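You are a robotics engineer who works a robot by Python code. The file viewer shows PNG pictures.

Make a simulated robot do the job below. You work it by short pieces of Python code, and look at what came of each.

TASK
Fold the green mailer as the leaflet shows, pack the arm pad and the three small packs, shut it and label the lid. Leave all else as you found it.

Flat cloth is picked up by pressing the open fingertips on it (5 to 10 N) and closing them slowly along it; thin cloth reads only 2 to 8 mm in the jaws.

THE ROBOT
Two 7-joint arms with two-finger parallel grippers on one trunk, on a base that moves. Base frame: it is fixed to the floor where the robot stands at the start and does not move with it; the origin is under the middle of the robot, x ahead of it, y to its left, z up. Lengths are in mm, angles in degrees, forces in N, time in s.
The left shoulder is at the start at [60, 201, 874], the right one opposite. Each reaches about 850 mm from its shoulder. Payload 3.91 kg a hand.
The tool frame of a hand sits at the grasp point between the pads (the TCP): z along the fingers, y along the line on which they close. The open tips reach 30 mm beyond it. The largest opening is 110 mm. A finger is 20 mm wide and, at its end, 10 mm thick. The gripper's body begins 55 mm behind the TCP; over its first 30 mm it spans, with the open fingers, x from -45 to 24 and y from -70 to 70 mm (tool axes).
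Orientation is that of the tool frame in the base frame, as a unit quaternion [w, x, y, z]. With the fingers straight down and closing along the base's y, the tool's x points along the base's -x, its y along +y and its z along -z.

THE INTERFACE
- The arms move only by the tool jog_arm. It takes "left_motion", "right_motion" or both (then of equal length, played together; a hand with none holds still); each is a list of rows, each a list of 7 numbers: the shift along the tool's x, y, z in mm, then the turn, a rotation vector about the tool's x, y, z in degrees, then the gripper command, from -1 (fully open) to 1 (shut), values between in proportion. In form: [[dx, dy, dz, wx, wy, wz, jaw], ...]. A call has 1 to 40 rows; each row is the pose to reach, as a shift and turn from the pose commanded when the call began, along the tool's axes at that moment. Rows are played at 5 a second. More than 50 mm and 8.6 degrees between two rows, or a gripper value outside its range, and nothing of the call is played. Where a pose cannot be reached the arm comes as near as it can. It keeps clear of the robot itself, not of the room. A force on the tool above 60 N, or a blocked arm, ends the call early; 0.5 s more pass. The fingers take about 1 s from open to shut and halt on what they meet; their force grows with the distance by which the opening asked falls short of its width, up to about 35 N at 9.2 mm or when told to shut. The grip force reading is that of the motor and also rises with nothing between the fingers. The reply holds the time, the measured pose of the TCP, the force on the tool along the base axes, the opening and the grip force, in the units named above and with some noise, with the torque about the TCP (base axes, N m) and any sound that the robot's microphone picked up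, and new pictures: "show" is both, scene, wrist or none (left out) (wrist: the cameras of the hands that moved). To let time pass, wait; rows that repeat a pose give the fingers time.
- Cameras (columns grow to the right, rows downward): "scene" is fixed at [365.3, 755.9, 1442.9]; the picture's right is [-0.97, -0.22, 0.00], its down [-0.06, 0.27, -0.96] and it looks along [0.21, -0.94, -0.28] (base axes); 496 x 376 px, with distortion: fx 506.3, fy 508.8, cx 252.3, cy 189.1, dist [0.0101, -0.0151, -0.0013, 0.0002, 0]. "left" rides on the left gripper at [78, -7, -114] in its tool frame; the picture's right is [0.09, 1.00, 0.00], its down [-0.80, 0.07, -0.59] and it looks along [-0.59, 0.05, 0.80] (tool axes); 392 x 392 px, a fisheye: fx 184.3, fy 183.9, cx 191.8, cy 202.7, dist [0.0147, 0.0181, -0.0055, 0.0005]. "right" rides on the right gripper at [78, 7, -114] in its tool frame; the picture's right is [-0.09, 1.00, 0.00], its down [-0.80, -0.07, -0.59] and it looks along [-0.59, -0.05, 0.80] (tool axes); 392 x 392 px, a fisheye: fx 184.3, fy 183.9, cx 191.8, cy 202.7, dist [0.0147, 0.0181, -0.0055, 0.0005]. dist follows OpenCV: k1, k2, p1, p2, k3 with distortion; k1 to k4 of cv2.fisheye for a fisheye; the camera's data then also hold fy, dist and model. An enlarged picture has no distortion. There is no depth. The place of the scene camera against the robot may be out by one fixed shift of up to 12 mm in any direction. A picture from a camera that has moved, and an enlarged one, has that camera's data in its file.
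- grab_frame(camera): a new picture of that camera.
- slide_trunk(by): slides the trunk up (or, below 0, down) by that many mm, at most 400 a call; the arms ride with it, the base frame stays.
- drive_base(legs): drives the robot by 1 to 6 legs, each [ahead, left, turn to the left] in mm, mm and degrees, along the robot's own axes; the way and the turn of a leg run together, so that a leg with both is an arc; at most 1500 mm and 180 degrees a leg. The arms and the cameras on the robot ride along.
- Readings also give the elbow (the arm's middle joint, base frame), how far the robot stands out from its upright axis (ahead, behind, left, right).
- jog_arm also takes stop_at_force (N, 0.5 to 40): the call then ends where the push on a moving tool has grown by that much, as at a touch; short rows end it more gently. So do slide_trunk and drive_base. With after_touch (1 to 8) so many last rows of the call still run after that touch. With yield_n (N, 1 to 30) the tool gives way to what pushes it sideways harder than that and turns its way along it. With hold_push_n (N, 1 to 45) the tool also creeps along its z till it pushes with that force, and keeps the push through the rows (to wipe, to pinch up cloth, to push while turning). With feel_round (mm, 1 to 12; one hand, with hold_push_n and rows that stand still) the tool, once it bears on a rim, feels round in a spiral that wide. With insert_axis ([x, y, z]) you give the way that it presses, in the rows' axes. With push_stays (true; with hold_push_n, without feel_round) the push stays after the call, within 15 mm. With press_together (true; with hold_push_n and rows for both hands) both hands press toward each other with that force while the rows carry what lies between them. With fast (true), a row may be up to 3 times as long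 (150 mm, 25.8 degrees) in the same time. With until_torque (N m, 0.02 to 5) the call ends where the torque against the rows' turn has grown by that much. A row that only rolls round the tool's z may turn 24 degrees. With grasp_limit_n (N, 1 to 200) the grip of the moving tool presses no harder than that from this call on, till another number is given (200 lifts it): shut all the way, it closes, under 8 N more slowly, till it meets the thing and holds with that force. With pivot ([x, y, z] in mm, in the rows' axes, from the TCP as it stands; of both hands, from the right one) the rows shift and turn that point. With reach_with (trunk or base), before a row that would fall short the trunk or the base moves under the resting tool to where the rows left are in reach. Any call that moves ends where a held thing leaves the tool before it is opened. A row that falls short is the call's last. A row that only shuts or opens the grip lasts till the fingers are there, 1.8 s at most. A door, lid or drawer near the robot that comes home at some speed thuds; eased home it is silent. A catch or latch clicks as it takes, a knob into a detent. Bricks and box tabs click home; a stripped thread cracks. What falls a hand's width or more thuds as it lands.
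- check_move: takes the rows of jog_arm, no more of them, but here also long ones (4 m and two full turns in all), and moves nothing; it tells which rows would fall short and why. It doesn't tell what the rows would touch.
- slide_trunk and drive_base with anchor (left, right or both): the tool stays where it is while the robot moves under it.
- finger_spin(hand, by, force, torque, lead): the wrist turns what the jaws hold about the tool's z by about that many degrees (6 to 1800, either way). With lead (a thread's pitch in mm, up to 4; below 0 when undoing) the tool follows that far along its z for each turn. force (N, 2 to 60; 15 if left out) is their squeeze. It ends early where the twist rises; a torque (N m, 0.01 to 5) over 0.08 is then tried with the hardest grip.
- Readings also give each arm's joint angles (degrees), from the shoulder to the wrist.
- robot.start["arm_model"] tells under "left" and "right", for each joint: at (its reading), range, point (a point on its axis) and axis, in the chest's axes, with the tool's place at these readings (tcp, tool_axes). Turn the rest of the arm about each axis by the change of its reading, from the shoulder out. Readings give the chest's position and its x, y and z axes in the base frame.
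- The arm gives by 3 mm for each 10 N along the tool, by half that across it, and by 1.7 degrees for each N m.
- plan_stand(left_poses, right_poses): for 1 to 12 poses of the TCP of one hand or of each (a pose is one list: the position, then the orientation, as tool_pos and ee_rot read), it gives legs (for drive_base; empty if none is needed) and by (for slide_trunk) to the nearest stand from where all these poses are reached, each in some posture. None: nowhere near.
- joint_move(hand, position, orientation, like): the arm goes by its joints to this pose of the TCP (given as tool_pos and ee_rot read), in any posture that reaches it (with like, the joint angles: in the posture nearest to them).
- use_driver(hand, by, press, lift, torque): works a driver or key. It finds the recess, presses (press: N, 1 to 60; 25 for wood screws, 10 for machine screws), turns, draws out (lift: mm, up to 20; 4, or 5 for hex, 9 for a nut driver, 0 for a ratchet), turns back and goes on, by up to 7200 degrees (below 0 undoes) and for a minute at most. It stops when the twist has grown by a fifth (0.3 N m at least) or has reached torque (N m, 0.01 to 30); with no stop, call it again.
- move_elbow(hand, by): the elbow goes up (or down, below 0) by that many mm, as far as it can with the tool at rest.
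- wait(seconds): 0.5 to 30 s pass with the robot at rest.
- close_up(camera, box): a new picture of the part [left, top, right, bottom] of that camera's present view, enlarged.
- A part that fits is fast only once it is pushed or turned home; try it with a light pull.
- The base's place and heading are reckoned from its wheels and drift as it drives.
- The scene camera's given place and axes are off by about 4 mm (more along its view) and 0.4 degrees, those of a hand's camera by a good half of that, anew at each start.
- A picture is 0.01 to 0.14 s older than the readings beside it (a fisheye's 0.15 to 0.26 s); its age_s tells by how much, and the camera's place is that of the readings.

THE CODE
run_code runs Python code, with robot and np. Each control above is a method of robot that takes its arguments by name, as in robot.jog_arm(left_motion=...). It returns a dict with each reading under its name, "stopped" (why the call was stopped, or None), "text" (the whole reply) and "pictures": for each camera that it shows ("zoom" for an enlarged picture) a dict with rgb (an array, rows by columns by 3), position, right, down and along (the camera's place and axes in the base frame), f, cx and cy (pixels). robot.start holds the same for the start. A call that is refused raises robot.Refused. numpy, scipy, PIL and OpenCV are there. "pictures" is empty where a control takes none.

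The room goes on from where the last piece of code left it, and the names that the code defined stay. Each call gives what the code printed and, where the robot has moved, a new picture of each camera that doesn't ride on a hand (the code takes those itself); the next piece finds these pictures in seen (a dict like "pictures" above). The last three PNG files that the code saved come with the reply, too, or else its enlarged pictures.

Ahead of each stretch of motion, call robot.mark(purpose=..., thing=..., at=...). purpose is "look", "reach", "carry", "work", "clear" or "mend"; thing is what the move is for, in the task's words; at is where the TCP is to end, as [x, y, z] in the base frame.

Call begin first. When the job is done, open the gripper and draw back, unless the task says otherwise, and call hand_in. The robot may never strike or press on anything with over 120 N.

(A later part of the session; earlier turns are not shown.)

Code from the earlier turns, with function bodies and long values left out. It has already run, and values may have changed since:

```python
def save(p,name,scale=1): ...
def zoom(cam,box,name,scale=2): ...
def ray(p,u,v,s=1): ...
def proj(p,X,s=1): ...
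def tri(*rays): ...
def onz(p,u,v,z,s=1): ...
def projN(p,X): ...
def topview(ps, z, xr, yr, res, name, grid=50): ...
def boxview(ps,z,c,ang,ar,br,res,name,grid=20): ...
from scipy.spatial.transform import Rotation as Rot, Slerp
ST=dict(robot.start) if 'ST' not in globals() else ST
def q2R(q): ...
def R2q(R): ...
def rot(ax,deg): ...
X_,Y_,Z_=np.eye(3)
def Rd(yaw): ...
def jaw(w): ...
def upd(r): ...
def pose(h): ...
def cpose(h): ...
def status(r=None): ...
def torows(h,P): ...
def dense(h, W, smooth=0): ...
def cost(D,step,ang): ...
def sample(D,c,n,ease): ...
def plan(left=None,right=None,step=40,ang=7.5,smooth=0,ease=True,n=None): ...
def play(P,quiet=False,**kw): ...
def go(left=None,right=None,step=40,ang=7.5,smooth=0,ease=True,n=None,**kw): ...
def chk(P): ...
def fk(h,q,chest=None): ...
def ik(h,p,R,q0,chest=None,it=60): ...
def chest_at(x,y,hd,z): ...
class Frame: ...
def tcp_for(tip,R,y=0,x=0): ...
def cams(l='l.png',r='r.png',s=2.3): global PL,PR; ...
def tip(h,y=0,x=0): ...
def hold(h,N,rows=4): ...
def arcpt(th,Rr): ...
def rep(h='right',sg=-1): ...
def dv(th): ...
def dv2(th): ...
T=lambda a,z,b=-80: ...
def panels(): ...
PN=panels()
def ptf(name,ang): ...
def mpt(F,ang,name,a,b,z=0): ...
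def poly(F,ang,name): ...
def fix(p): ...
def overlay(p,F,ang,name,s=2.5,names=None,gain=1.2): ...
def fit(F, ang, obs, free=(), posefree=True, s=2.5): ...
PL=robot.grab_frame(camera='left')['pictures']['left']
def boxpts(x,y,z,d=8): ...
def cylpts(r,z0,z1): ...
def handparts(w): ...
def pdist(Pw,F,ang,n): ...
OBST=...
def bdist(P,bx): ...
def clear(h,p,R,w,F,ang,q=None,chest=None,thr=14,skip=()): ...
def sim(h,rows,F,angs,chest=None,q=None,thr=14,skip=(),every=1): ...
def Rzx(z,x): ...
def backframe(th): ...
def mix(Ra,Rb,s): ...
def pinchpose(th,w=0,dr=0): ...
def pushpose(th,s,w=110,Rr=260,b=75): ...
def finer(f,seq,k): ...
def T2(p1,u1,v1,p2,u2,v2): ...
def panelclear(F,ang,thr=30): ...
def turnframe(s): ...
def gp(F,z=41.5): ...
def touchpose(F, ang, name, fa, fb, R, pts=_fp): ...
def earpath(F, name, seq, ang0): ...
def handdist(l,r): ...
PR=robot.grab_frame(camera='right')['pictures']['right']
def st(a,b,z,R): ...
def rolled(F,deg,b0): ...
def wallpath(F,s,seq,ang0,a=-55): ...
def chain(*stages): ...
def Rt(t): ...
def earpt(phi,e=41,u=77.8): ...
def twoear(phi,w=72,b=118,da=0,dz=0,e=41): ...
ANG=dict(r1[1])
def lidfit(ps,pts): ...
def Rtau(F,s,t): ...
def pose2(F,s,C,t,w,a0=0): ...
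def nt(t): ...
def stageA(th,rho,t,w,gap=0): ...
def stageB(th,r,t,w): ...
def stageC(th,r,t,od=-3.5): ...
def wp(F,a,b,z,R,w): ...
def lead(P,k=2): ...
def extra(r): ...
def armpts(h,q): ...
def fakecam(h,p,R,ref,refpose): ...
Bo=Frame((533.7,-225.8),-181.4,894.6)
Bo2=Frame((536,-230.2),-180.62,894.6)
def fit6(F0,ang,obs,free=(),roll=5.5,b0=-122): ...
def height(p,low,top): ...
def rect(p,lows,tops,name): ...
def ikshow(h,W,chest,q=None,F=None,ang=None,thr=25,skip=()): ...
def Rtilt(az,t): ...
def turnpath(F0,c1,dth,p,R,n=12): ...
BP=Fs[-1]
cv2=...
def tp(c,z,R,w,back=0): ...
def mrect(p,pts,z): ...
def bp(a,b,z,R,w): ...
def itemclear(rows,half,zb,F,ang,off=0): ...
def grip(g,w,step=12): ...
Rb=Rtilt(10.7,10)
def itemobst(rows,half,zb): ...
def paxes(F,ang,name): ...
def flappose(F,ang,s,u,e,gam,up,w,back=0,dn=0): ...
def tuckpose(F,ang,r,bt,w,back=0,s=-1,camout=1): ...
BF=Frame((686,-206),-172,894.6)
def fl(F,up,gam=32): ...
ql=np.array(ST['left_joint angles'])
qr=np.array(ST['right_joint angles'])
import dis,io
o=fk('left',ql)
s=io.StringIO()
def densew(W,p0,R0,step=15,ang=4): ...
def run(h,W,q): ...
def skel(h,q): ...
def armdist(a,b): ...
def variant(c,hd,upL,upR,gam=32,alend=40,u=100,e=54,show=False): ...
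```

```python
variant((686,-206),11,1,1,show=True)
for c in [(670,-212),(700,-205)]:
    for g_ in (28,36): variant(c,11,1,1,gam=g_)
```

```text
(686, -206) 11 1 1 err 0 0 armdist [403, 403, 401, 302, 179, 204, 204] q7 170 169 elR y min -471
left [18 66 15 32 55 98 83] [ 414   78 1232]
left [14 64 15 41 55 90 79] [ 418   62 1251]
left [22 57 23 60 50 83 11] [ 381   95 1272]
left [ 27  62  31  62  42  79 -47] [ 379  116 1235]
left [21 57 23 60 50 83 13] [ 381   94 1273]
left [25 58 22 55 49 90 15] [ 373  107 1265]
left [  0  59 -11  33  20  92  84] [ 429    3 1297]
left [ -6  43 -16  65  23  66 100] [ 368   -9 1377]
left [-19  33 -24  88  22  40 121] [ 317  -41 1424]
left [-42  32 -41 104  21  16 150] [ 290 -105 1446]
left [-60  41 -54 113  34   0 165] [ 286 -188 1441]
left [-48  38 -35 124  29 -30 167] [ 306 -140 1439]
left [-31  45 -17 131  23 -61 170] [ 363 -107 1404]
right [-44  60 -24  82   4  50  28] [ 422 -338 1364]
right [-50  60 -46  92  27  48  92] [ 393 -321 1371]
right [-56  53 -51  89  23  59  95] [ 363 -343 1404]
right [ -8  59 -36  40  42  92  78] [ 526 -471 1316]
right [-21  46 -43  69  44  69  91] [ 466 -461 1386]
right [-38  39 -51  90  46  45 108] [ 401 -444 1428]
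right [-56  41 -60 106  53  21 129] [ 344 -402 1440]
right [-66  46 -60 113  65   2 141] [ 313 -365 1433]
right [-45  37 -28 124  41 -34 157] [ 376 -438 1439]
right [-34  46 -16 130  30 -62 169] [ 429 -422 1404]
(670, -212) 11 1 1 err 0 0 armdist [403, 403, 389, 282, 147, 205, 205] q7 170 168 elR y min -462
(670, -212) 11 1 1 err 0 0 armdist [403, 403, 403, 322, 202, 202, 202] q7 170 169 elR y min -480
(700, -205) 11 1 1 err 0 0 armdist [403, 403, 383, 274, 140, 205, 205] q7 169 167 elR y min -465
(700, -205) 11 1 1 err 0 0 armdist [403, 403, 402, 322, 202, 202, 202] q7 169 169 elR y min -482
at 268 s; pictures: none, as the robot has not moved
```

```python
BP=Frame(BP(-2.3,0,0)[:2],BP.ang,894.6)
R0=Rd(BP.ang+90); print(np.round(R0@X_,2))
W=[bp(2,2,70,Rb,62),bp(30,22,98,mix(Rb,R0,0.5),44),bp(74,48,96,R0,34),bp(77.5,50,60,R0,30),bp(77.5,50,34,R0,22)]
P=chain(dict(right=W,step=24,smooth=8),dict(right=[bp(77.5,50,34,R0,0)],n=2))
for i in (-1,-2): P['right'][i]=(P['right'][i][0],R0,0)
sim('right',P['right'],BP,ANG,every=1,thr=12,skip=['base','table'])
robot.mark(purpose='reach',thing='green mailer: front wall',at=np.round(W[-1][0],0).tolist())
r=play(P,grasp_limit_n=200); extra(r); print(np.round(BP.inv(tip('right')),1))
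cams(None,None); overlay(PR,BP,ANG,'or.png')
```

```text
[-1.  -0.2  0. ]
0 [ 541. -123.  971.] q [-61  61 -27  89   4  41  42]  el [ 345. -300. 1379.] []
1 [ 544. -125.  992.] q [-61  59 -28  88   3  44  42]  el [ 341. -309. 1389.] []
2 [ 556. -135. 1007.] q [-58  57 -27  86   3  48  39]  el [ 353. -322. 1394.] []
3 [ 569. -147. 1020.] q [-55  55 -27  84   3  52  36]  el [ 365. -333. 1396.] []
4 [ 584. -162. 1022.] q [-52  55 -26  83   4  55  33]  el [ 380. -342. 1395.] []
5 [ 600. -178. 1021.] q [-48  55 -26  81   4  57  30]  el [ 395. -350. 1392.] []
6 [ 608. -187. 1006.] q [-46  56 -25  81   4  56  28]  el [ 406. -350. 1384.] ['f-/front:12']
7 [ 609. -188.  984.] q [-45  58 -25  82   5  53  28]  el [ 413. -344. 1376.] []
8 [ 609. -189.  967.] q [-44  59 -25  82   5  51  28]  el [ 418. -339. 1368.] ['f+/front:12', 'f-/front:10']
9 [ 609. -189.  959.] q [-44  60 -24  82   5  50  27]  el [ 421. -336. 1364.] ['f+/front:10', 'f-/front:9']
10 [ 609. -189.  959.] q [-44  60 -24  82   5  50  27]  el [ 421. -336. 1364.] ['f+/front:-1', 'f-/front:-1']
11 [ 609. -189.  959.] q [-44  60 -24  82   5  50  27]  el [ 421. -336. 1364.] ['f+/front:-1', 'f-/front:-1']
t 270.9 stopped: None ['left_mean force: [-0.13, -0.2, 0.34]', 'right_mean force: [-0.39, 1.37, -0.23]', 'stops so far: 1']
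l [ 368.9  157.6 1068.1] z [0.072, -0.331, -0.941] F [0.2, 0.0, 0.1] T [0.01, -0.02, 0.01] w 39.6 0.1 q [48.0, 10.0, 7.0, 100.0, -2.0, 69.0, -41.0] el [165.0, 42.0, 1435.0]
r [ 611.7 -190.6  958.2] z [0.0, 0.0, -1.0] F [0.0, 2.1, 0.8] T [0.08, -0.1, 0.01] w 2.3 35.2 q [-44.0, 60.0, -24.0, 82.0, 4.0, 50.0, 28.0] el [423.0, -339.0, 1364.0]
EXTRA []
[79.9 52.2 33.6]
at 271 s; pictures: scene, or.png
```

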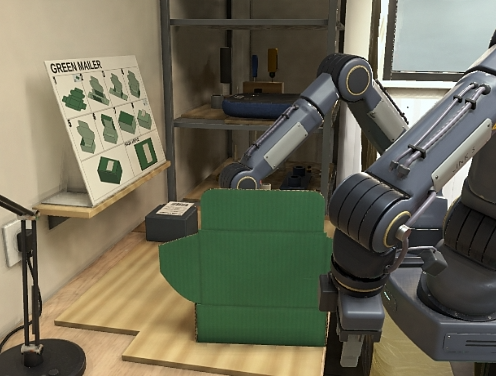

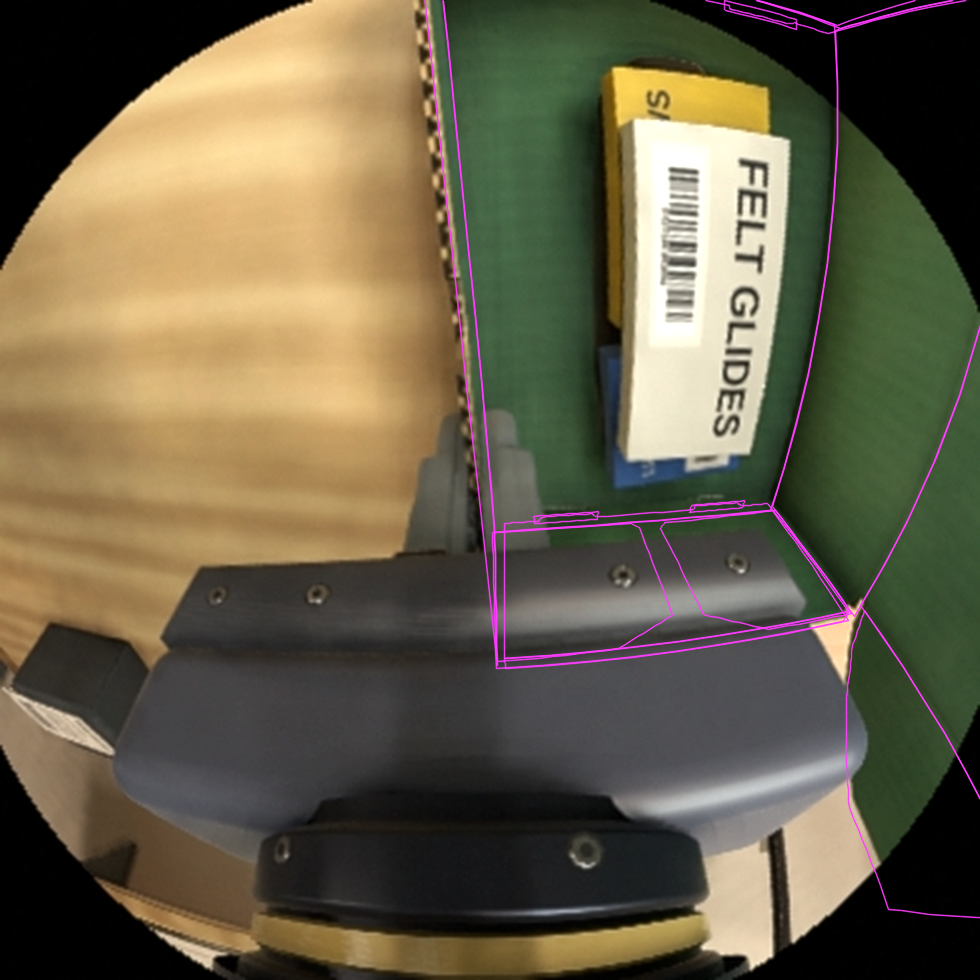

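```python
pr,Rr=cpose('right'); pm=pose('right')[0]
BP2=Frame((BP.c+(pm-BP(78,52.2,0))*[1,1,0])[:2],BP.ang,894.6)
W,Fs=turnpath(BP2,(682,-207),-169-BP2.ang,pr+Z_*0.5,Rr)
BF=Fs[-1]
pl,Rl=cpose('left')
tk0=tuckpose(BF,ANG,52,82,30,back=95)
Rm=Rzx(np.array([0.25,-0.75,-0.6]),np.array([-0.75,-0.5,0.45]))
Wl=[(tcp_for(np.array([490,150,1110.]),mix(Rl,tk0[1],0.35)),mix(Rl,tk0[1],0.35),36),(tcp_for(np.array([630,80,1165.]),mix(Rl,tk0[1],0.75)),mix(Rl,tk0[1],0.75),32),tk0]
P=plan(right=W,left=Wl,step=30,ang=6,smooth=15)
n=len(P['right']); print(n)
q=np.array(ST['left_joint angles']); q2=np.array(ST['right_joint angles'])
OBST['lamp']=((800,960),(60,330),(883,1450))
for l,rr in zip(P['left'],P['right']):
    th=np.degrees(np.arctan2(*( (rr[1]@Rr.T)[[1,0],0] ))); Q=rot(Z_,th); c=rr[0]-Q@(pr-BP2.c); F_=Frame(c[:2],BP2.ang+th,894.6)
    q,e,pts=ik('left',l[0],l[1],q); q2,e2,_=ik('right',rr[0],rr[1],q2)
    print(round(th),np.round(q).astype(int),round(e),clear('left',*l,F_,ANG,q=q,thr=50,skip=['robot']),clear('right',rr[0],rr[1],3,F_,ANG,q=q2,thr=25,skip=['front','robot','table']),panelclear(F_,ANG),armdist(q,q2))
```

```text
20
-3 [ 46  13   7  97  -2  72 -36] 0 [] [] {} 371
-7 [ 44  17   7  91  -1  79 -30] 0 [] [] {} 372
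-12 [ 42  21   8  84  -1  85 -24] 0 [] [] {} 373
-17 [ 40  25   8  77   1  92 -18] 0 [] [] {} 373
-22 [ 38  29   7  70   3  98 -12] 0 [] [] {} 374
-27 [ 37  33   7  63   5 105  -6] 0 [] [] {} 374
-31 [ 36  38   7  55   8 111   0] 0 [] [] {} 374
-36 [ 43  43  27  50   1 114  15] 2 [] [] {} 373
-41 [ 43  48  35  45   0 114  25] 15 [] [] {} 373
-46 [ 43  52  41  41   0 114  34] 25 [] [] {} 372
-51 [ 42  56  46  36   0 114  43] 32 [] [] {} 371
-55 [ 40  59  51  32   0 114  52] 36 [] [] {} 370
-60 [ 39  63  56  28   0 114  60] 36 [] [] {} 369
-65 [ 37  65  60  25   0 114  68] 34 [] [] {} 368
-70 [ 35  68  64  22   0 114  75] 23 [] [] {} 366
-75 [ 33  71  67  21   0 114  81] 7 [] [] {} 364
-79 [ 31  72  67  21   2 111  86] 0 [] [] {} 362
-84 [ 30  73  67  24   4 104  91] 0 ['body/lamp:42'] [] {} 359
-88 [ 30  74  68  26   6 100  94] 0 ['body/lamp:28'] [] {} 358
-90 [29 75 68 27  6 97 95] 0 ['f-/lamp:45', 'body/lamp:20'] [] {} 357
at 271 s; pictures: none, as the robot has not moved
```

```python
cams('l.png',None,2.5)
sc=fix(zoom('scene',[0,170,150,376],'s.png',2.5))
```

```text
at 271 s; pictures: l.png, s.png
```

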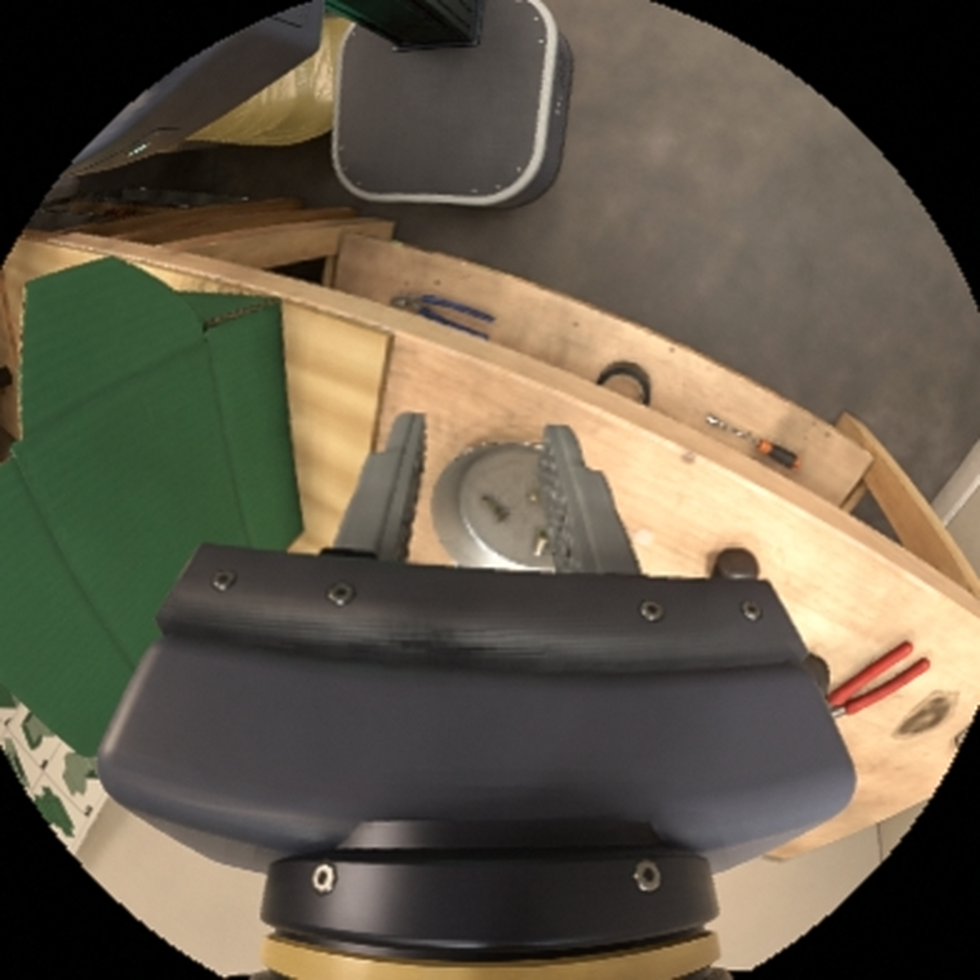

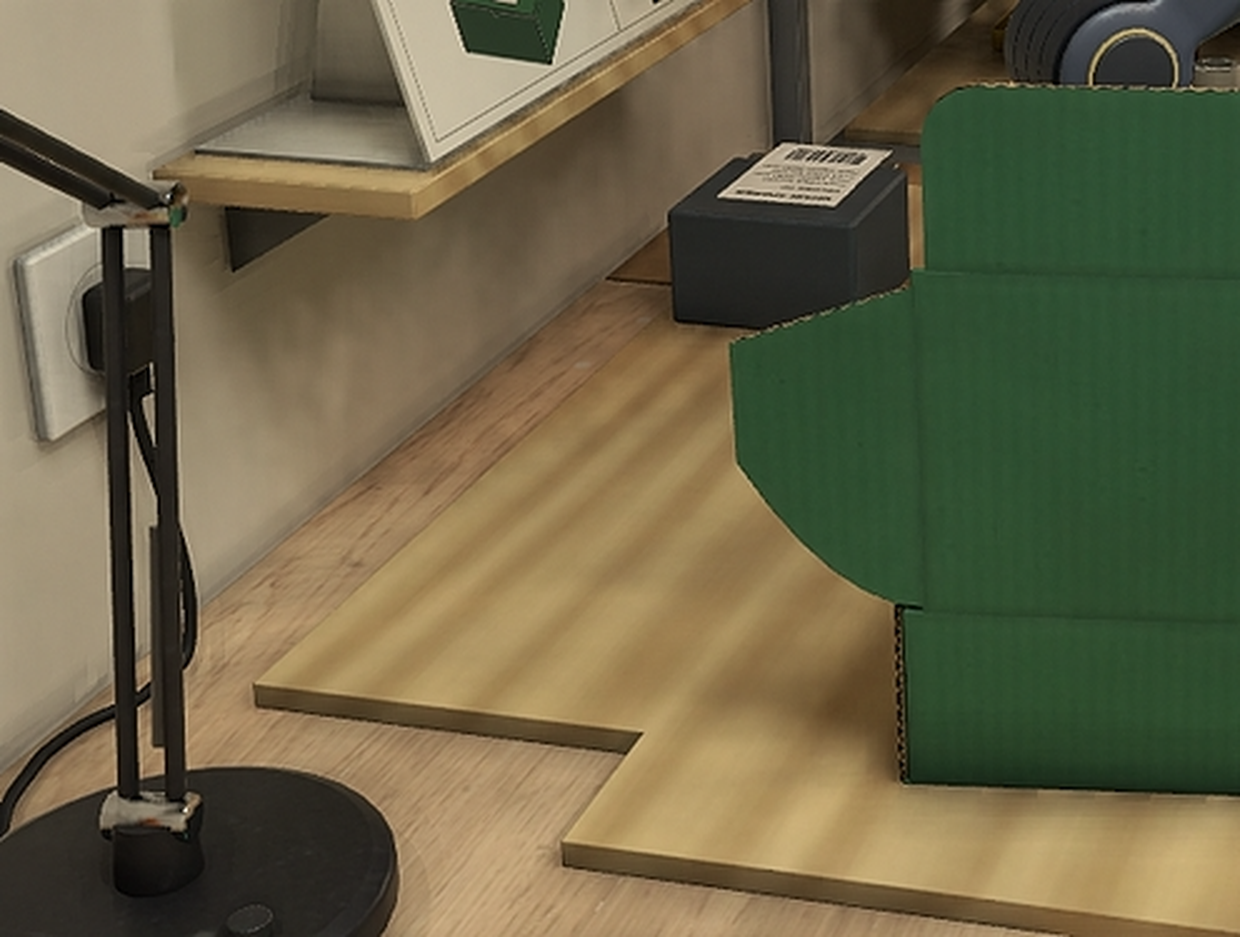

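```python
rp=pose('right'); cams(None,None)
c4=fakecam('right',np.array([675.5,-436.5,930.5]),Rtau(Bo2,1,51.5),PR,rp)
c1=fakecam('right',np.array([406.7,-416,1016.2]),Rtau(Bo,1,29.4),PR,rp)
print('shade',tri(ray(c1,950,610,2.5),ray(c4,922,410,2.5)))
print('shade rim a',tri(ray(c1,920,615,2.5),ray(c4,890,430,2.5)))
print('elbow',tri(ray(c1,858,692,2.5),ray(sc,135,205,2.5)),tri(ray(c4,868,495,2.5),ray(sc,135,205,2.5)))
print('base',onz(sc,157,880,900,2.5))
print(PN['flapL'][2]); 
F_=BP2; overlay(sc,F_,ANG,'os.png')
```

```text
shade (array([ 838.8,  300.5, 1227. ]), array([7.6, 7.6]))
shade rim a (array([ 897.1,  319.2, 1189. ]), array([7.4, 7.4]))
elbow (array([ 897.9,   80.8, 1162.3]), array([1.1, 1.1])) (array([ 906.7,   70.3, 1151.5]), array([7.3, 7.3]))
base [907.7 105.5 900. ]
[(-161.0, 110), (-166.0, 128), (-180.0, 149), (-200.0, 168), (-224.0, 184), (-278.0, 184), (-301.5, 110)]
at 271 s; pictures: os.png
```

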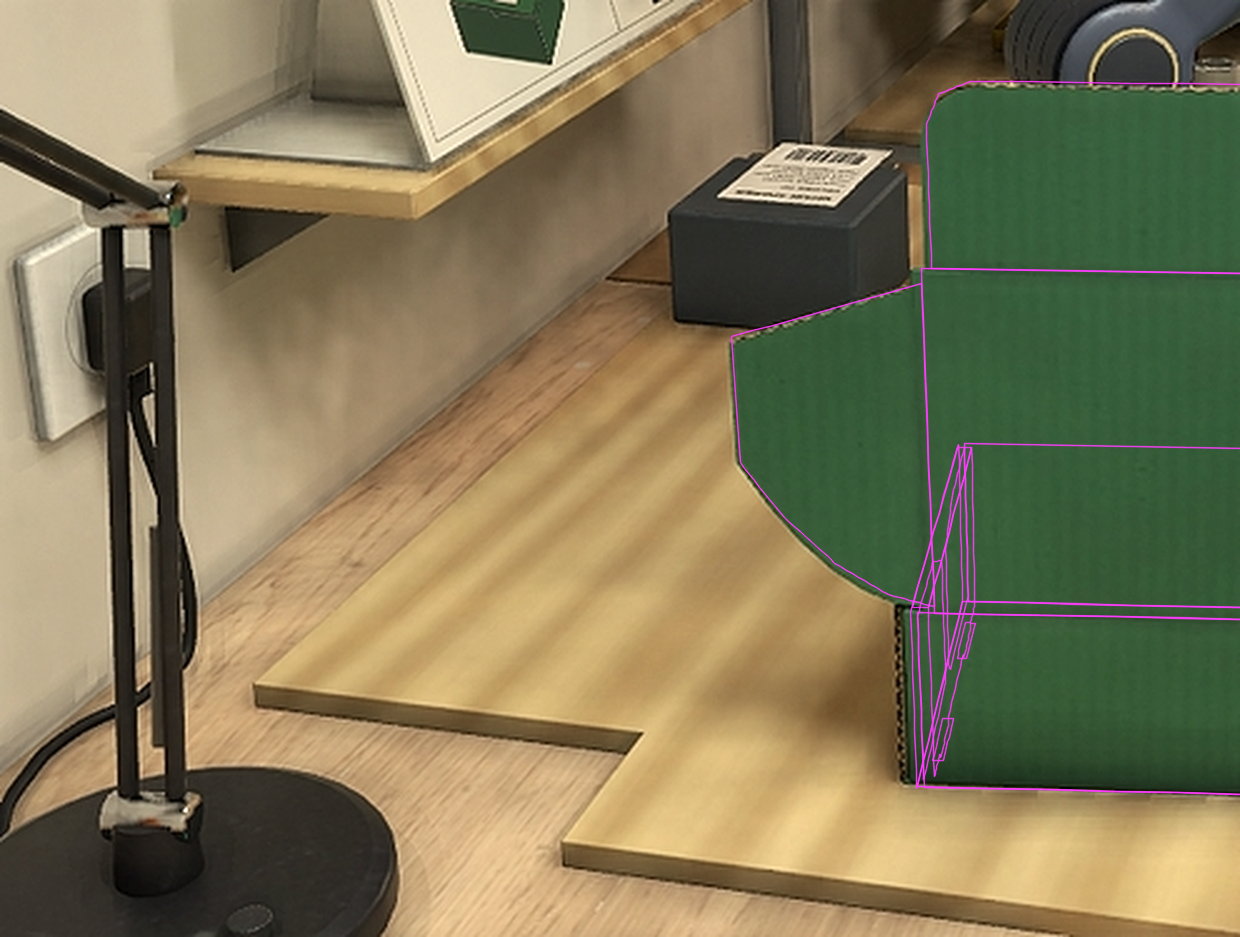

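```python
OBST['lamp']=((870,930),(55,330),(883,1300)); OBST['shade']=((770,950),(230,380),(1140,1310))
tk0=tuckpose(BF,ANG,52,82,30,back=65)
Wl=[(tcp_for(np.array([470,95,1085.]),mix(Rl,tk0[1],0.22)),mix(Rl,tk0[1],0.22),36),(tcp_for(np.array([610,20,1150.]),mix(Rl,tk0[1],0.58)),mix(Rl,tk0[1],0.58),32),tk0]
PR_=plan(right=W,step=16,ang=5.5)['right']; PL_=plan(left=Wl,step=30,ang=7,smooth=15)['left']
k=7; n=max(len(PR_),len(PL_)+k)
P={'right':PR_+[PR_[-1]]*(n-len(PR_)),'left':[(pl,Rl,40)]*k+PL_+[PL_[-1]]*(n-k-len(PL_))}
q=np.array(ST['left_joint angles']); q2=np.array(ST['right_joint angles'])
for l,rr in zip(P['left'],P['right']):
    th=np.degrees(np.arctan2(*( (rr[1]@Rr.T)[[1,0],0] ))); Q=rot(Z_,th); c=rr[0]-Q@(pr-BP2.c); F_=Frame(c[:2],BP2.ang+th,894.6)
    q,e,pts=ik('left',l[0],l[1],q); q2,e2,_=ik('right',rr[0],rr[1],q2)
    print(round(th),np.round(q).astype(int),round(e),clear('left',*l,F_,ANG,q=q,thr=60,skip=['robot']),armdist(q,q2))
chk(P);
```

```text
-3 [ 47  11   7 101  -2  68 -40] 0 [] 371
-8 [ 47  11   7 101  -2  68 -40] 0 [] 372
-14 [ 47  11   7 101  -2  68 -40] 0 [] 373
-19 [ 47  11   7 101  -2  68 -40] 0 [] 373
-24 [ 47  11   7 101  -2  68 -40] 0 [] 374
-30 [ 47  11   7 101  -2  68 -40] 0 [] 374
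-35 [ 47  11   7 101  -2  68 -40] 0 [] 373
-41 [ 45  12   7  98  -2  72 -35] 0 [] 373
-46 [ 42  16   9  94  -1  77 -27] 0 [] 372
-51 [ 39  19   9  88   0  82 -19] 0 [] 371
-57 [ 36  23  10  83   2  88 -12] 0 [] 370
-62 [33 27 10 77  4 93 -4] 0 [] 369
-67 [31 31 10 72  7 97  4] 0 [] 367
-73 [ 29  35  10  66  11 102  11] 0 [] 365
-78 [ 27  39  11  60  15 106  19] 0 [] 362
-84 [ 25  44  11  54  20 109  27] 0 [] 360
-88 [ 24  48  12  48  24 111  36] 0 [] 358
-90 [ 23  51  13  43  29 112  44] 0 [] 357
-90 [ 23  54  14  40  33 112  52] 0 [] 357
-90 [ 22  57  13  37  39 111  58] 0 ['body/shade:51', 'fore/shade:59'] 357
-90 [ 21  60  12  35  44 109  65] 0 ['body/shade:41', 'fore/shade:49'] 357
-90 [ 20  62  12  34  49 107  71] 0 ['f-/flapR:59', 'body/shade:34', 'fore/shade:42'] 357
-90 [ 19  63  12  33  53 104  76] 0 ['f-/tuck:52', 'f-/flapR:57', 'body/shade:28', 'fore/shade:38'] 357
-90 [ 19  64  12  33  55 101  80] 0 ['f+/tuck:50', 'f+/flapR:59', 'f-/lid:58', 'f-/tuck:45', 'f-/flapR:57', 'body/shade:25', 'fore/shade:36'] 356
-90 [18 65 13 34 56 99 82] 0 ['f+/lid:57', 'f+/tuck:42', 'f+/flapR:58', 'f-/lid:57', 'f-/tuck:42', 'f-/flapR:58', 'body/shade:24', 'fore/shade:36'] 356
every row is in reach
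at 271 s; pictures: scene
```

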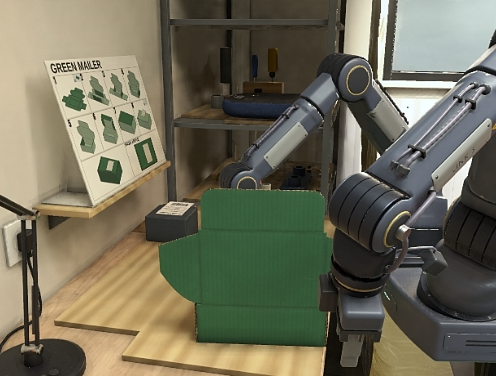

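```python
tk0=tuckpose(BF,ANG,52,82,30,back=52); Wl[-1]=tk0
PL_=plan(left=Wl,step=30,ang=7,smooth=15)['left']; n=max(len(PR_),len(PL_)+k)
P={'right':PR_+[PR_[-1]]*(n-len(PR_)),'left':[(pl,Rl,40)]*k+PL_+[PL_[-1]]*(n-k-len(PL_))}
robot.mark(purpose='carry',thing='green mailer, turned back for shutting',at=np.round(W[-1][0],0).tolist())
r=play(P); extra(r)
cams(None,None); overlay(PL,BF,ANG,'ol.png'); overlay(PR,BF,ANG,'or.png')
```

```text
t 277.9 stopped: None ['stops so far: 1']
l [ 741.2  -29.4 1176.3] z [0.195, -0.981, 0.003] F [0.3, -0.4, -0.2] T [0.01, -0.01, -0.02] w 29.9 0.1 q [19.0, 64.0, 17.0, 37.0, 54.0, 96.0, 81.0] el [406.0, 80.0, 1239.0]
r [ 618.9 -271.2  959.8] z [-0.001, -0.002, -1.0] F [-0.6, 0.1, 0.6] T [-0.11, -0.08, -0.04] w 2.3 35.0 q [-51.0, 60.0, -47.0, 93.0, 28.0, 49.0, 91.0] el [389.0, -325.0, 1374.0]
EXTRA []
at 278 s; pictures: scene, ol.png, or.png
```

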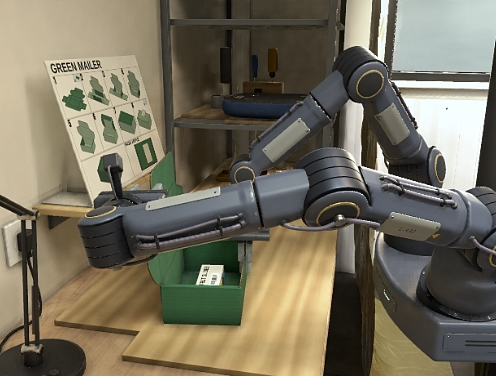

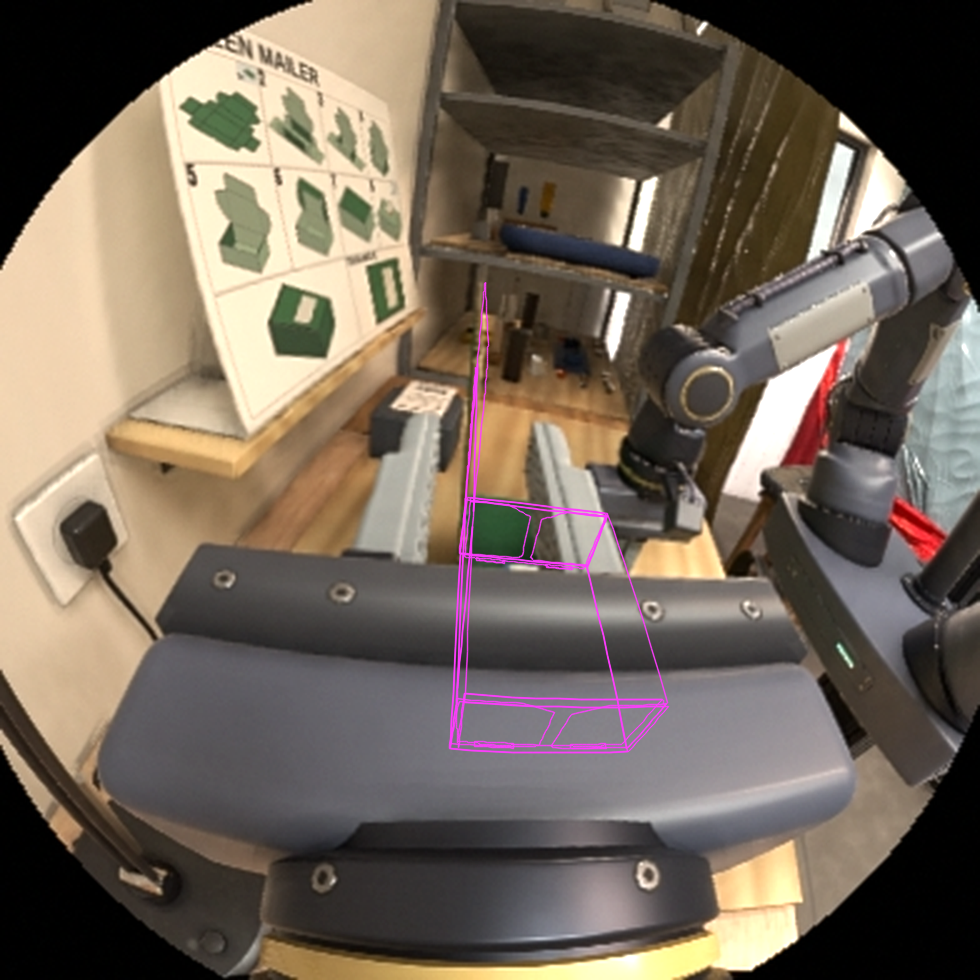

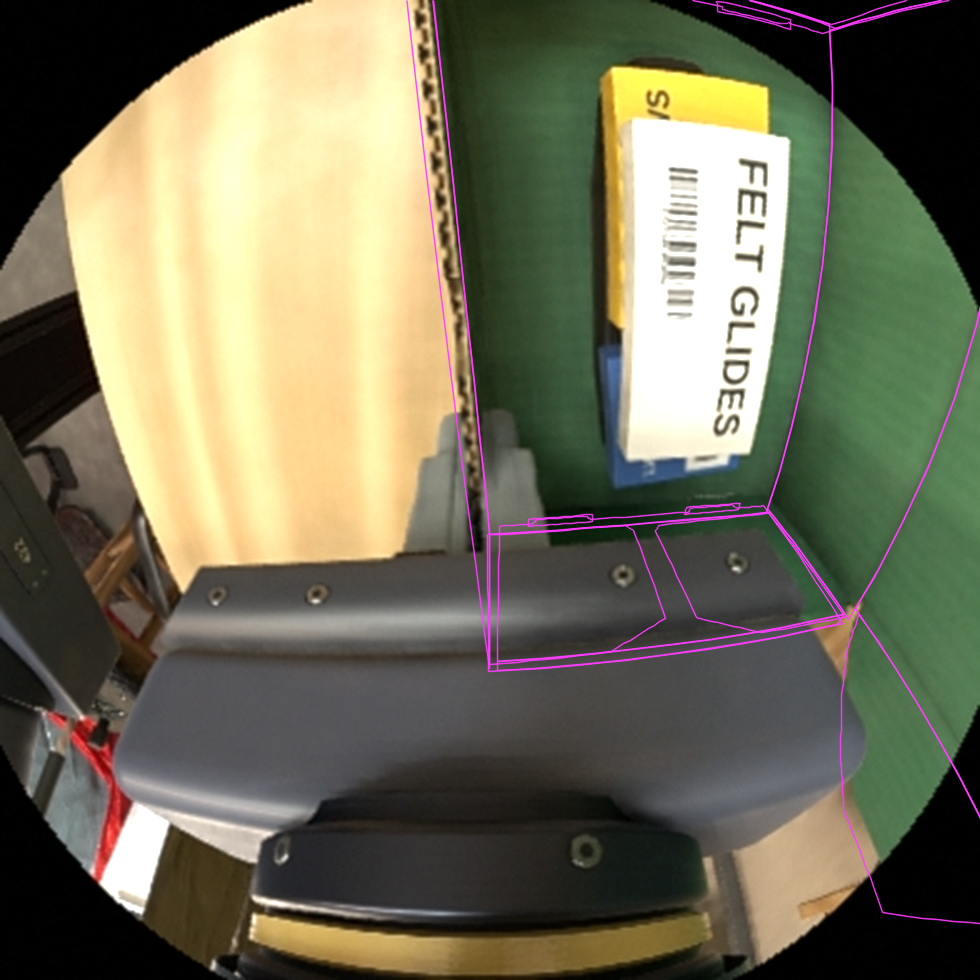

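```python
z2=zoom('left',[140,100,250,235],'z2.png',2.5); overlay(z2,BF,ANG,'o2.png')
z3=zoom('left',[95,65,175,150],'z3.png',2.5)
```

```text
at 278 s; pictures: z2.png, o2.png, z3.png
```

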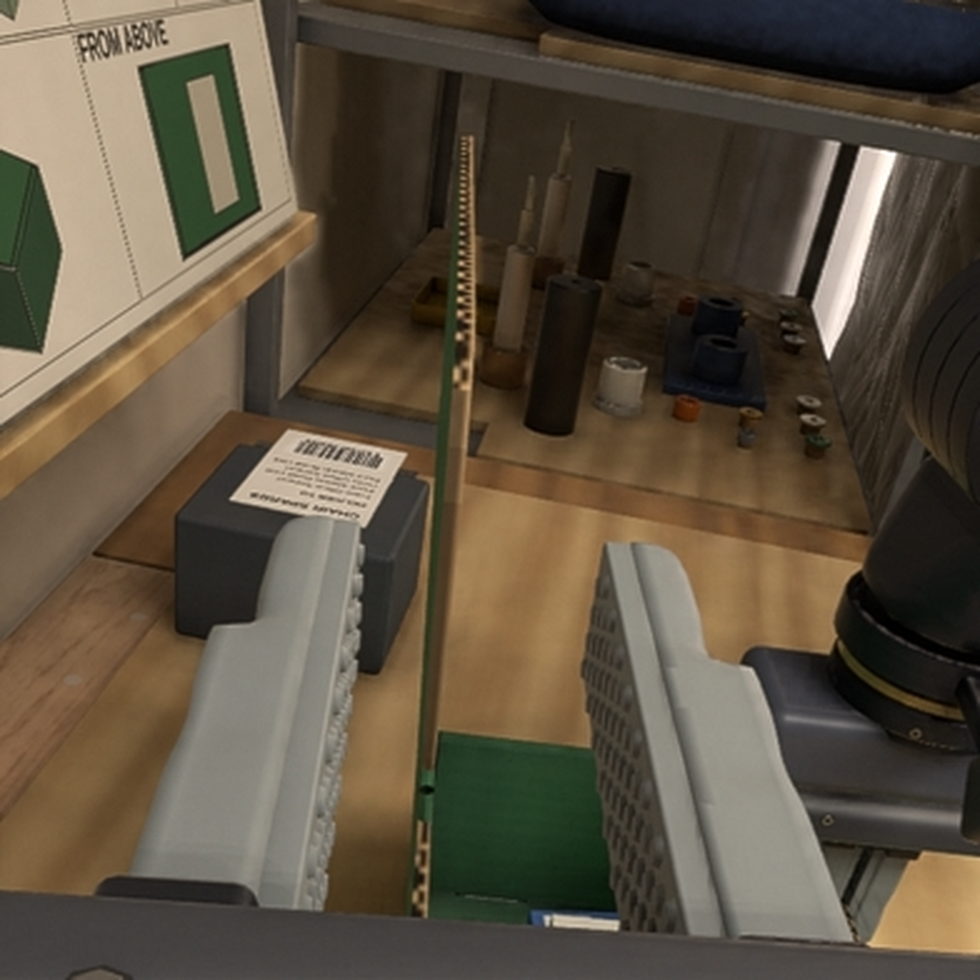

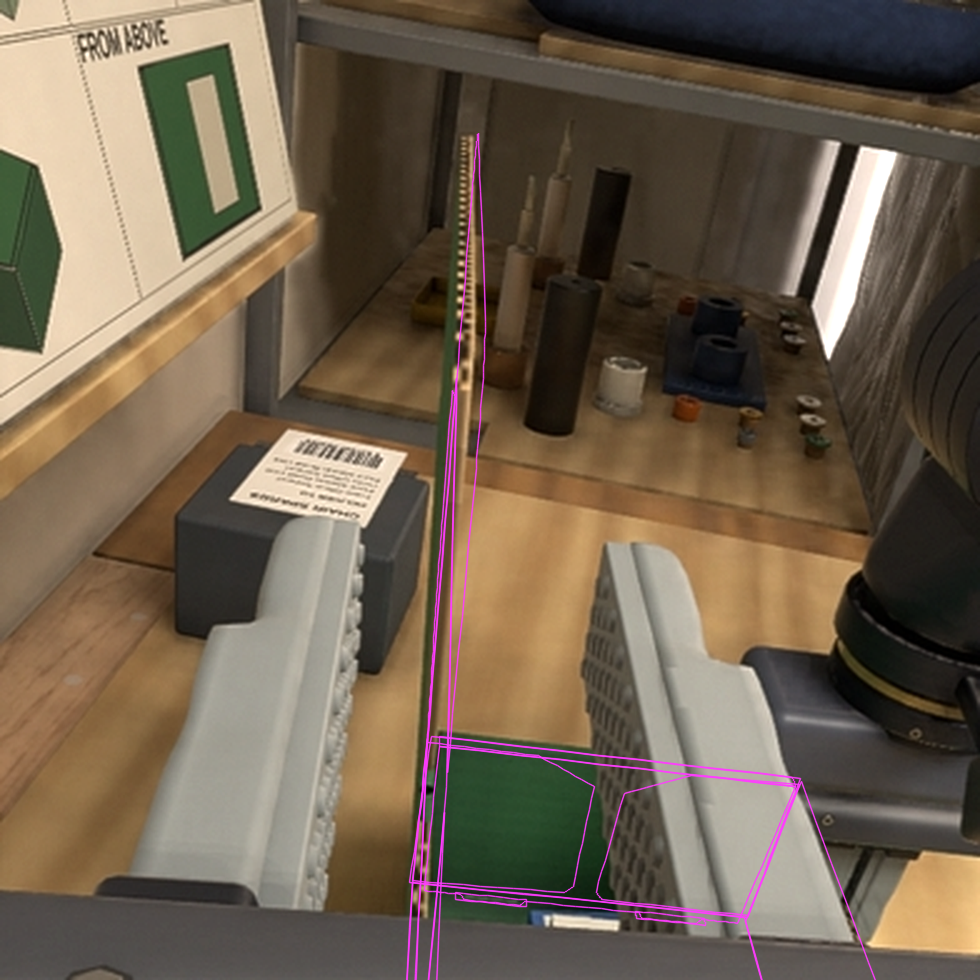

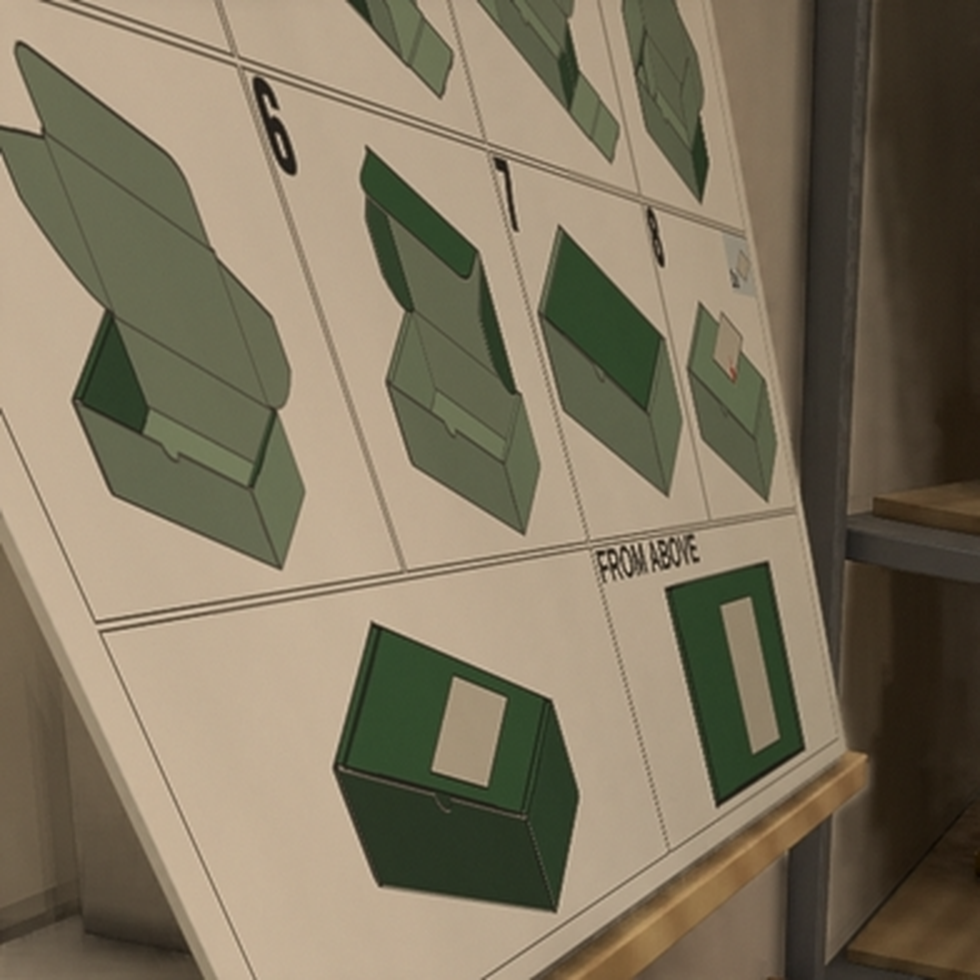

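```python
z4=zoom('left',[140,100,168,130],'z4.png',2.5)
H=cv2.getPerspectiveTransform(np.float32([(666,589),(769,561),(805,749),(718,806)]),np.float32([(-122,-79),(122,-79),(122,79),(-122,79)]))
print(np.round(cv2.perspectiveTransform(np.float32([[(720,604),(750,595),(780,740),(753,756)]]),H)[0],1))
H=cv2.getPerspectiveTransform(np.float32([(372,623),(553,701),(527,817),(334,767)]),np.float32([(-122,-79),(122,-79),(122,79),(-122,79)]))
print(np.round(cv2.perspectiveTransform(np.float32([[(454,675),(507,697),(487,787),(430,771)]]),H)[0],1))
for nm,t,fa,fb in[('tuck top far',(467,137),-382.5,95),('tuck near corner',(462,385),-376,-102),('crease near',(427,790),-307.5,-108)]:
    X=mpt(BF,ANG,'tuck',fa,fb,-1.15); c,d=ray(z2,*t,2.5); e=c+d*((X-c)@d)-X; print(nm,np.round(e@BF.R,1))
print(np.round(BF.inv(tip('left')),1),np.round(BF.inv(mpt(BF,ANG,'tuck',-359.5,-100,-1.15)),1))
```

```text
[[-18.8 -59. ]
 [ 55.9 -58.5]
 [ 57.5  59.3]
 [-18.8  59. ]]
[[-20.1 -60.4]
 [ 54.  -60.1]
 [ 55.4  55.6]
 [-20.7  55.8]]
tuck top far [-1.5 -0.3 -2.2]
tuck near corner [-1.9  0.2  0.4]
crease near [-2.1 -1.3 -1.9]
[ -92.1 -133.   281.8] [ -91.2 -100.   282.4]
at 278 s; pictures: z4.png
```

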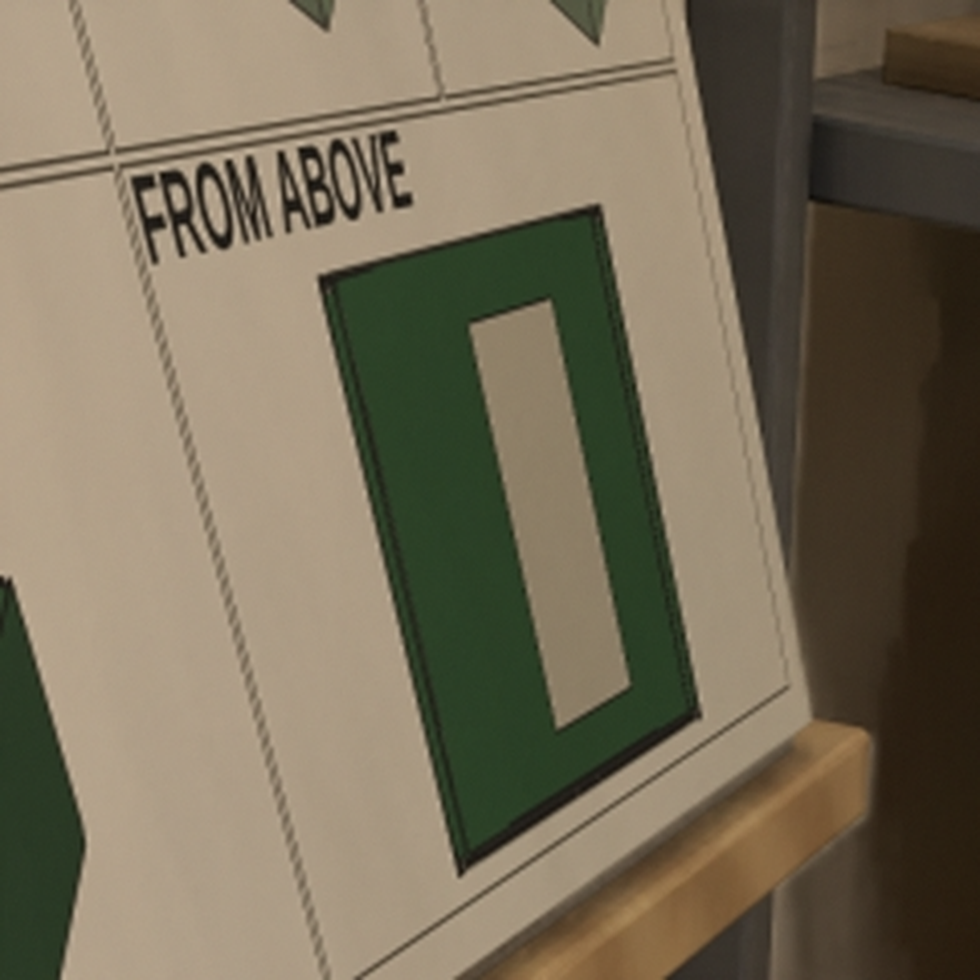

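```python
BFl=Frame(BF(-1.5,0,0)[:2],BF.ang,893.6)
TK=[tuckpose(BFl,dict(ANG,tuck=t),52,80,0) for t in list(range(0,116,10))+[116]]
AT=[dict(ANG,tuck=t) for t in list(range(0,116,10))+[116]]
sim('left',TK,BFl,AT,every=2,thr=20,skip=['tuck','robot'])
print([handdist(l,(*pose('right'),3)) for l in TK[::2]])
robot.mark(purpose='reach',thing='green mailer: tuck flap',at=np.round(TK[0][0],0).tolist())
g=(TK[0][0],TK[0][1],22)
P=chain(dict(left=[g],step=13),dict(left=[TK[0]],n=2))
for i in (-1,-2): P['left'][i]=TK[0]
r=play(P,grasp_limit_n=200); extra(r)
z2=zoom('left',[140,100,250,235],'z2.png',2.5)
```

```text
0 [ 752.  -81. 1176.] q [15 62 17 43 54 89 78]  el [ 416.   67. 1254.] []
2 [ 734.  -85. 1174.] q [17 59 19 51 52 87 56]  el [ 400.   78. 1267.] []
4 [ 718.  -88. 1166.] q [20 57 22 58 51 84 33]  el [ 387.   89. 1273.] []
6 [ 706.  -90. 1153.] q [23 56 25 62 49 82 11]  el [ 378.  100. 1271.] ['body/flapR:19']
8 [ 699.  -92. 1137.] q [ 25  57  28  65  46  80 -11]  el [ 374.  109. 1262.] ['body/flapR:12']
10 [ 697.  -92. 1119.] q [ 27  60  31  65  43  79 -32]  el [ 374.  117. 1247.] ['body/flapR:2']
12 [ 701.  -91. 1105.] q [ 29  62  33  64  40  78 -48]  el [ 377.  121. 1232.] ['body/flapR:-0']
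[149, 134, 119, 100, 87, 84, 84]
t 280.4 stopped: None ['left_mean force: [0.38, 0.59, 0.68]', 'right_mean force: [-0.33, -0.43, 0.01]', 'stops so far: 1']
l [ 750.7  -80.1 1176. ] z [0.195, -0.981, 0.003] F [0.0, -0.1, 0.4] T [-0.01, -0.05, -0.06] w 1.9 35.2 q [15.0, 62.0, 17.0, 43.0, 54.0, 89.0, 79.0] el [414.0, 66.0, 1255.0]
r [ 619.  -271.5  959.7] z [0.0, -0.003, -1.0] F [-0.2, -1.6, 0.3] T [0.01, 0.0, 0.06] w 2.3 34.9 q [-51.0, 60.0, -47.0, 93.0, 28.0, 48.0, 91.0] el [389.0, -325.0, 1374.0]
EXTRA []
at 280 s; pictures: scene, z2.png
```

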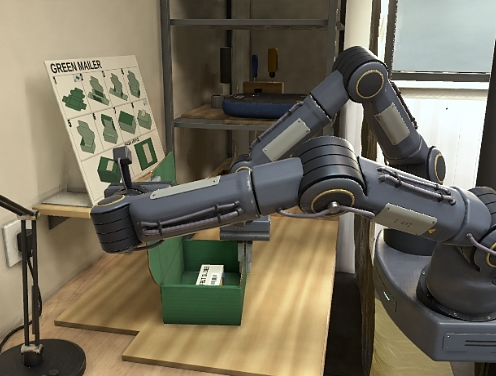

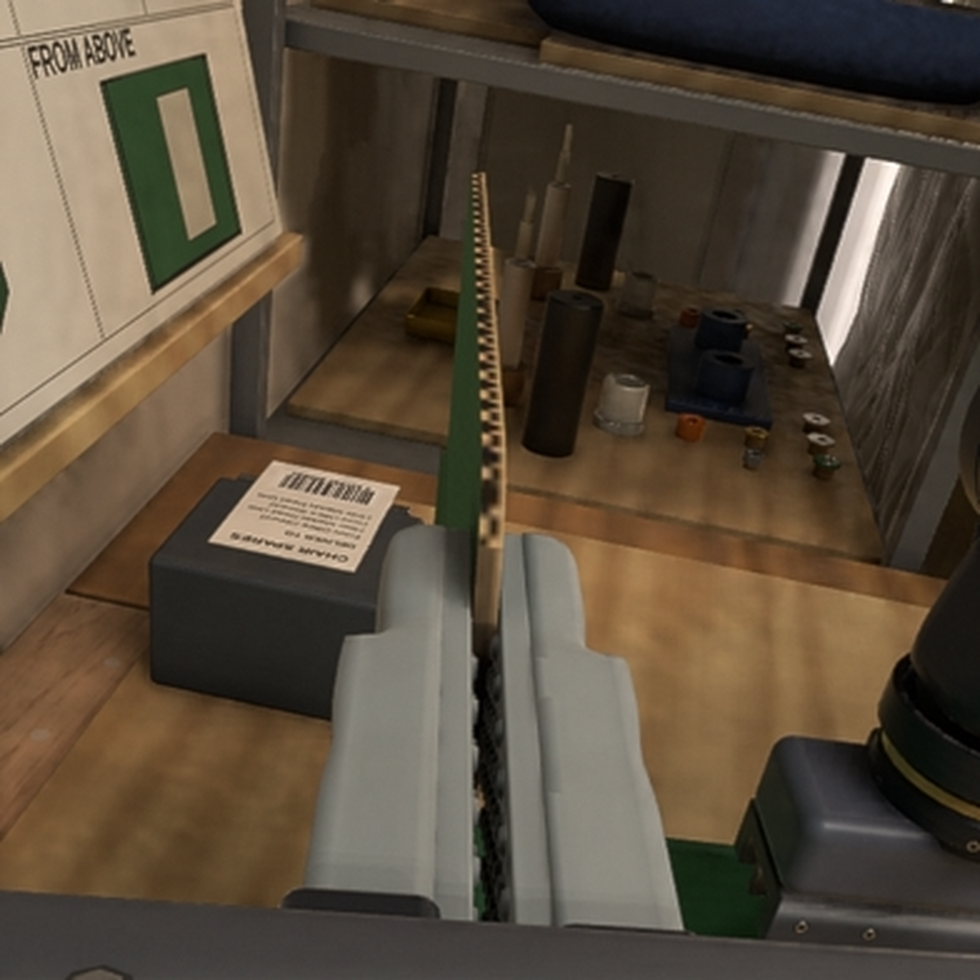

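```python
TK=[tuckpose(BFl,dict(ANG,tuck=t),52,80,0) for t in list(range(10,111,10))+[114]]
robot.mark(purpose='work',thing='green mailer: tuck flap folded',at=np.round(TK[-1][0],0).tolist())
r=play(plan(left=TK[:4],step=10,ang=5.5)); extra(r)
cams('l.png',None,2.5)
```

```text
t 282.6 stopped: None ['stops so far: 1']
l [ 717.8  -87.8 1166.7] z [0.188, -0.982, 0.001] F [-1.0, 1.4, 0.3] T [-0.03, 0.34, -0.31] w 2.0 34.9 q [20.0, 57.0, 23.0, 58.0, 50.0, 84.0, 34.0] el [383.0, 86.0, 1275.0]
r [ 619.3 -271.3  959.7] z [0.0, -0.003, -1.0] F [1.2, -0.7, 0.5] T [0.06, -0.06, -0.03] w 2.3 34.8 q [-51.0, 60.0, -47.0, 93.0, 28.0, 48.0, 91.0] el [389.0, -320.0, 1373.0]
EXTRA []
at 283 s; pictures: scene, l.png
```

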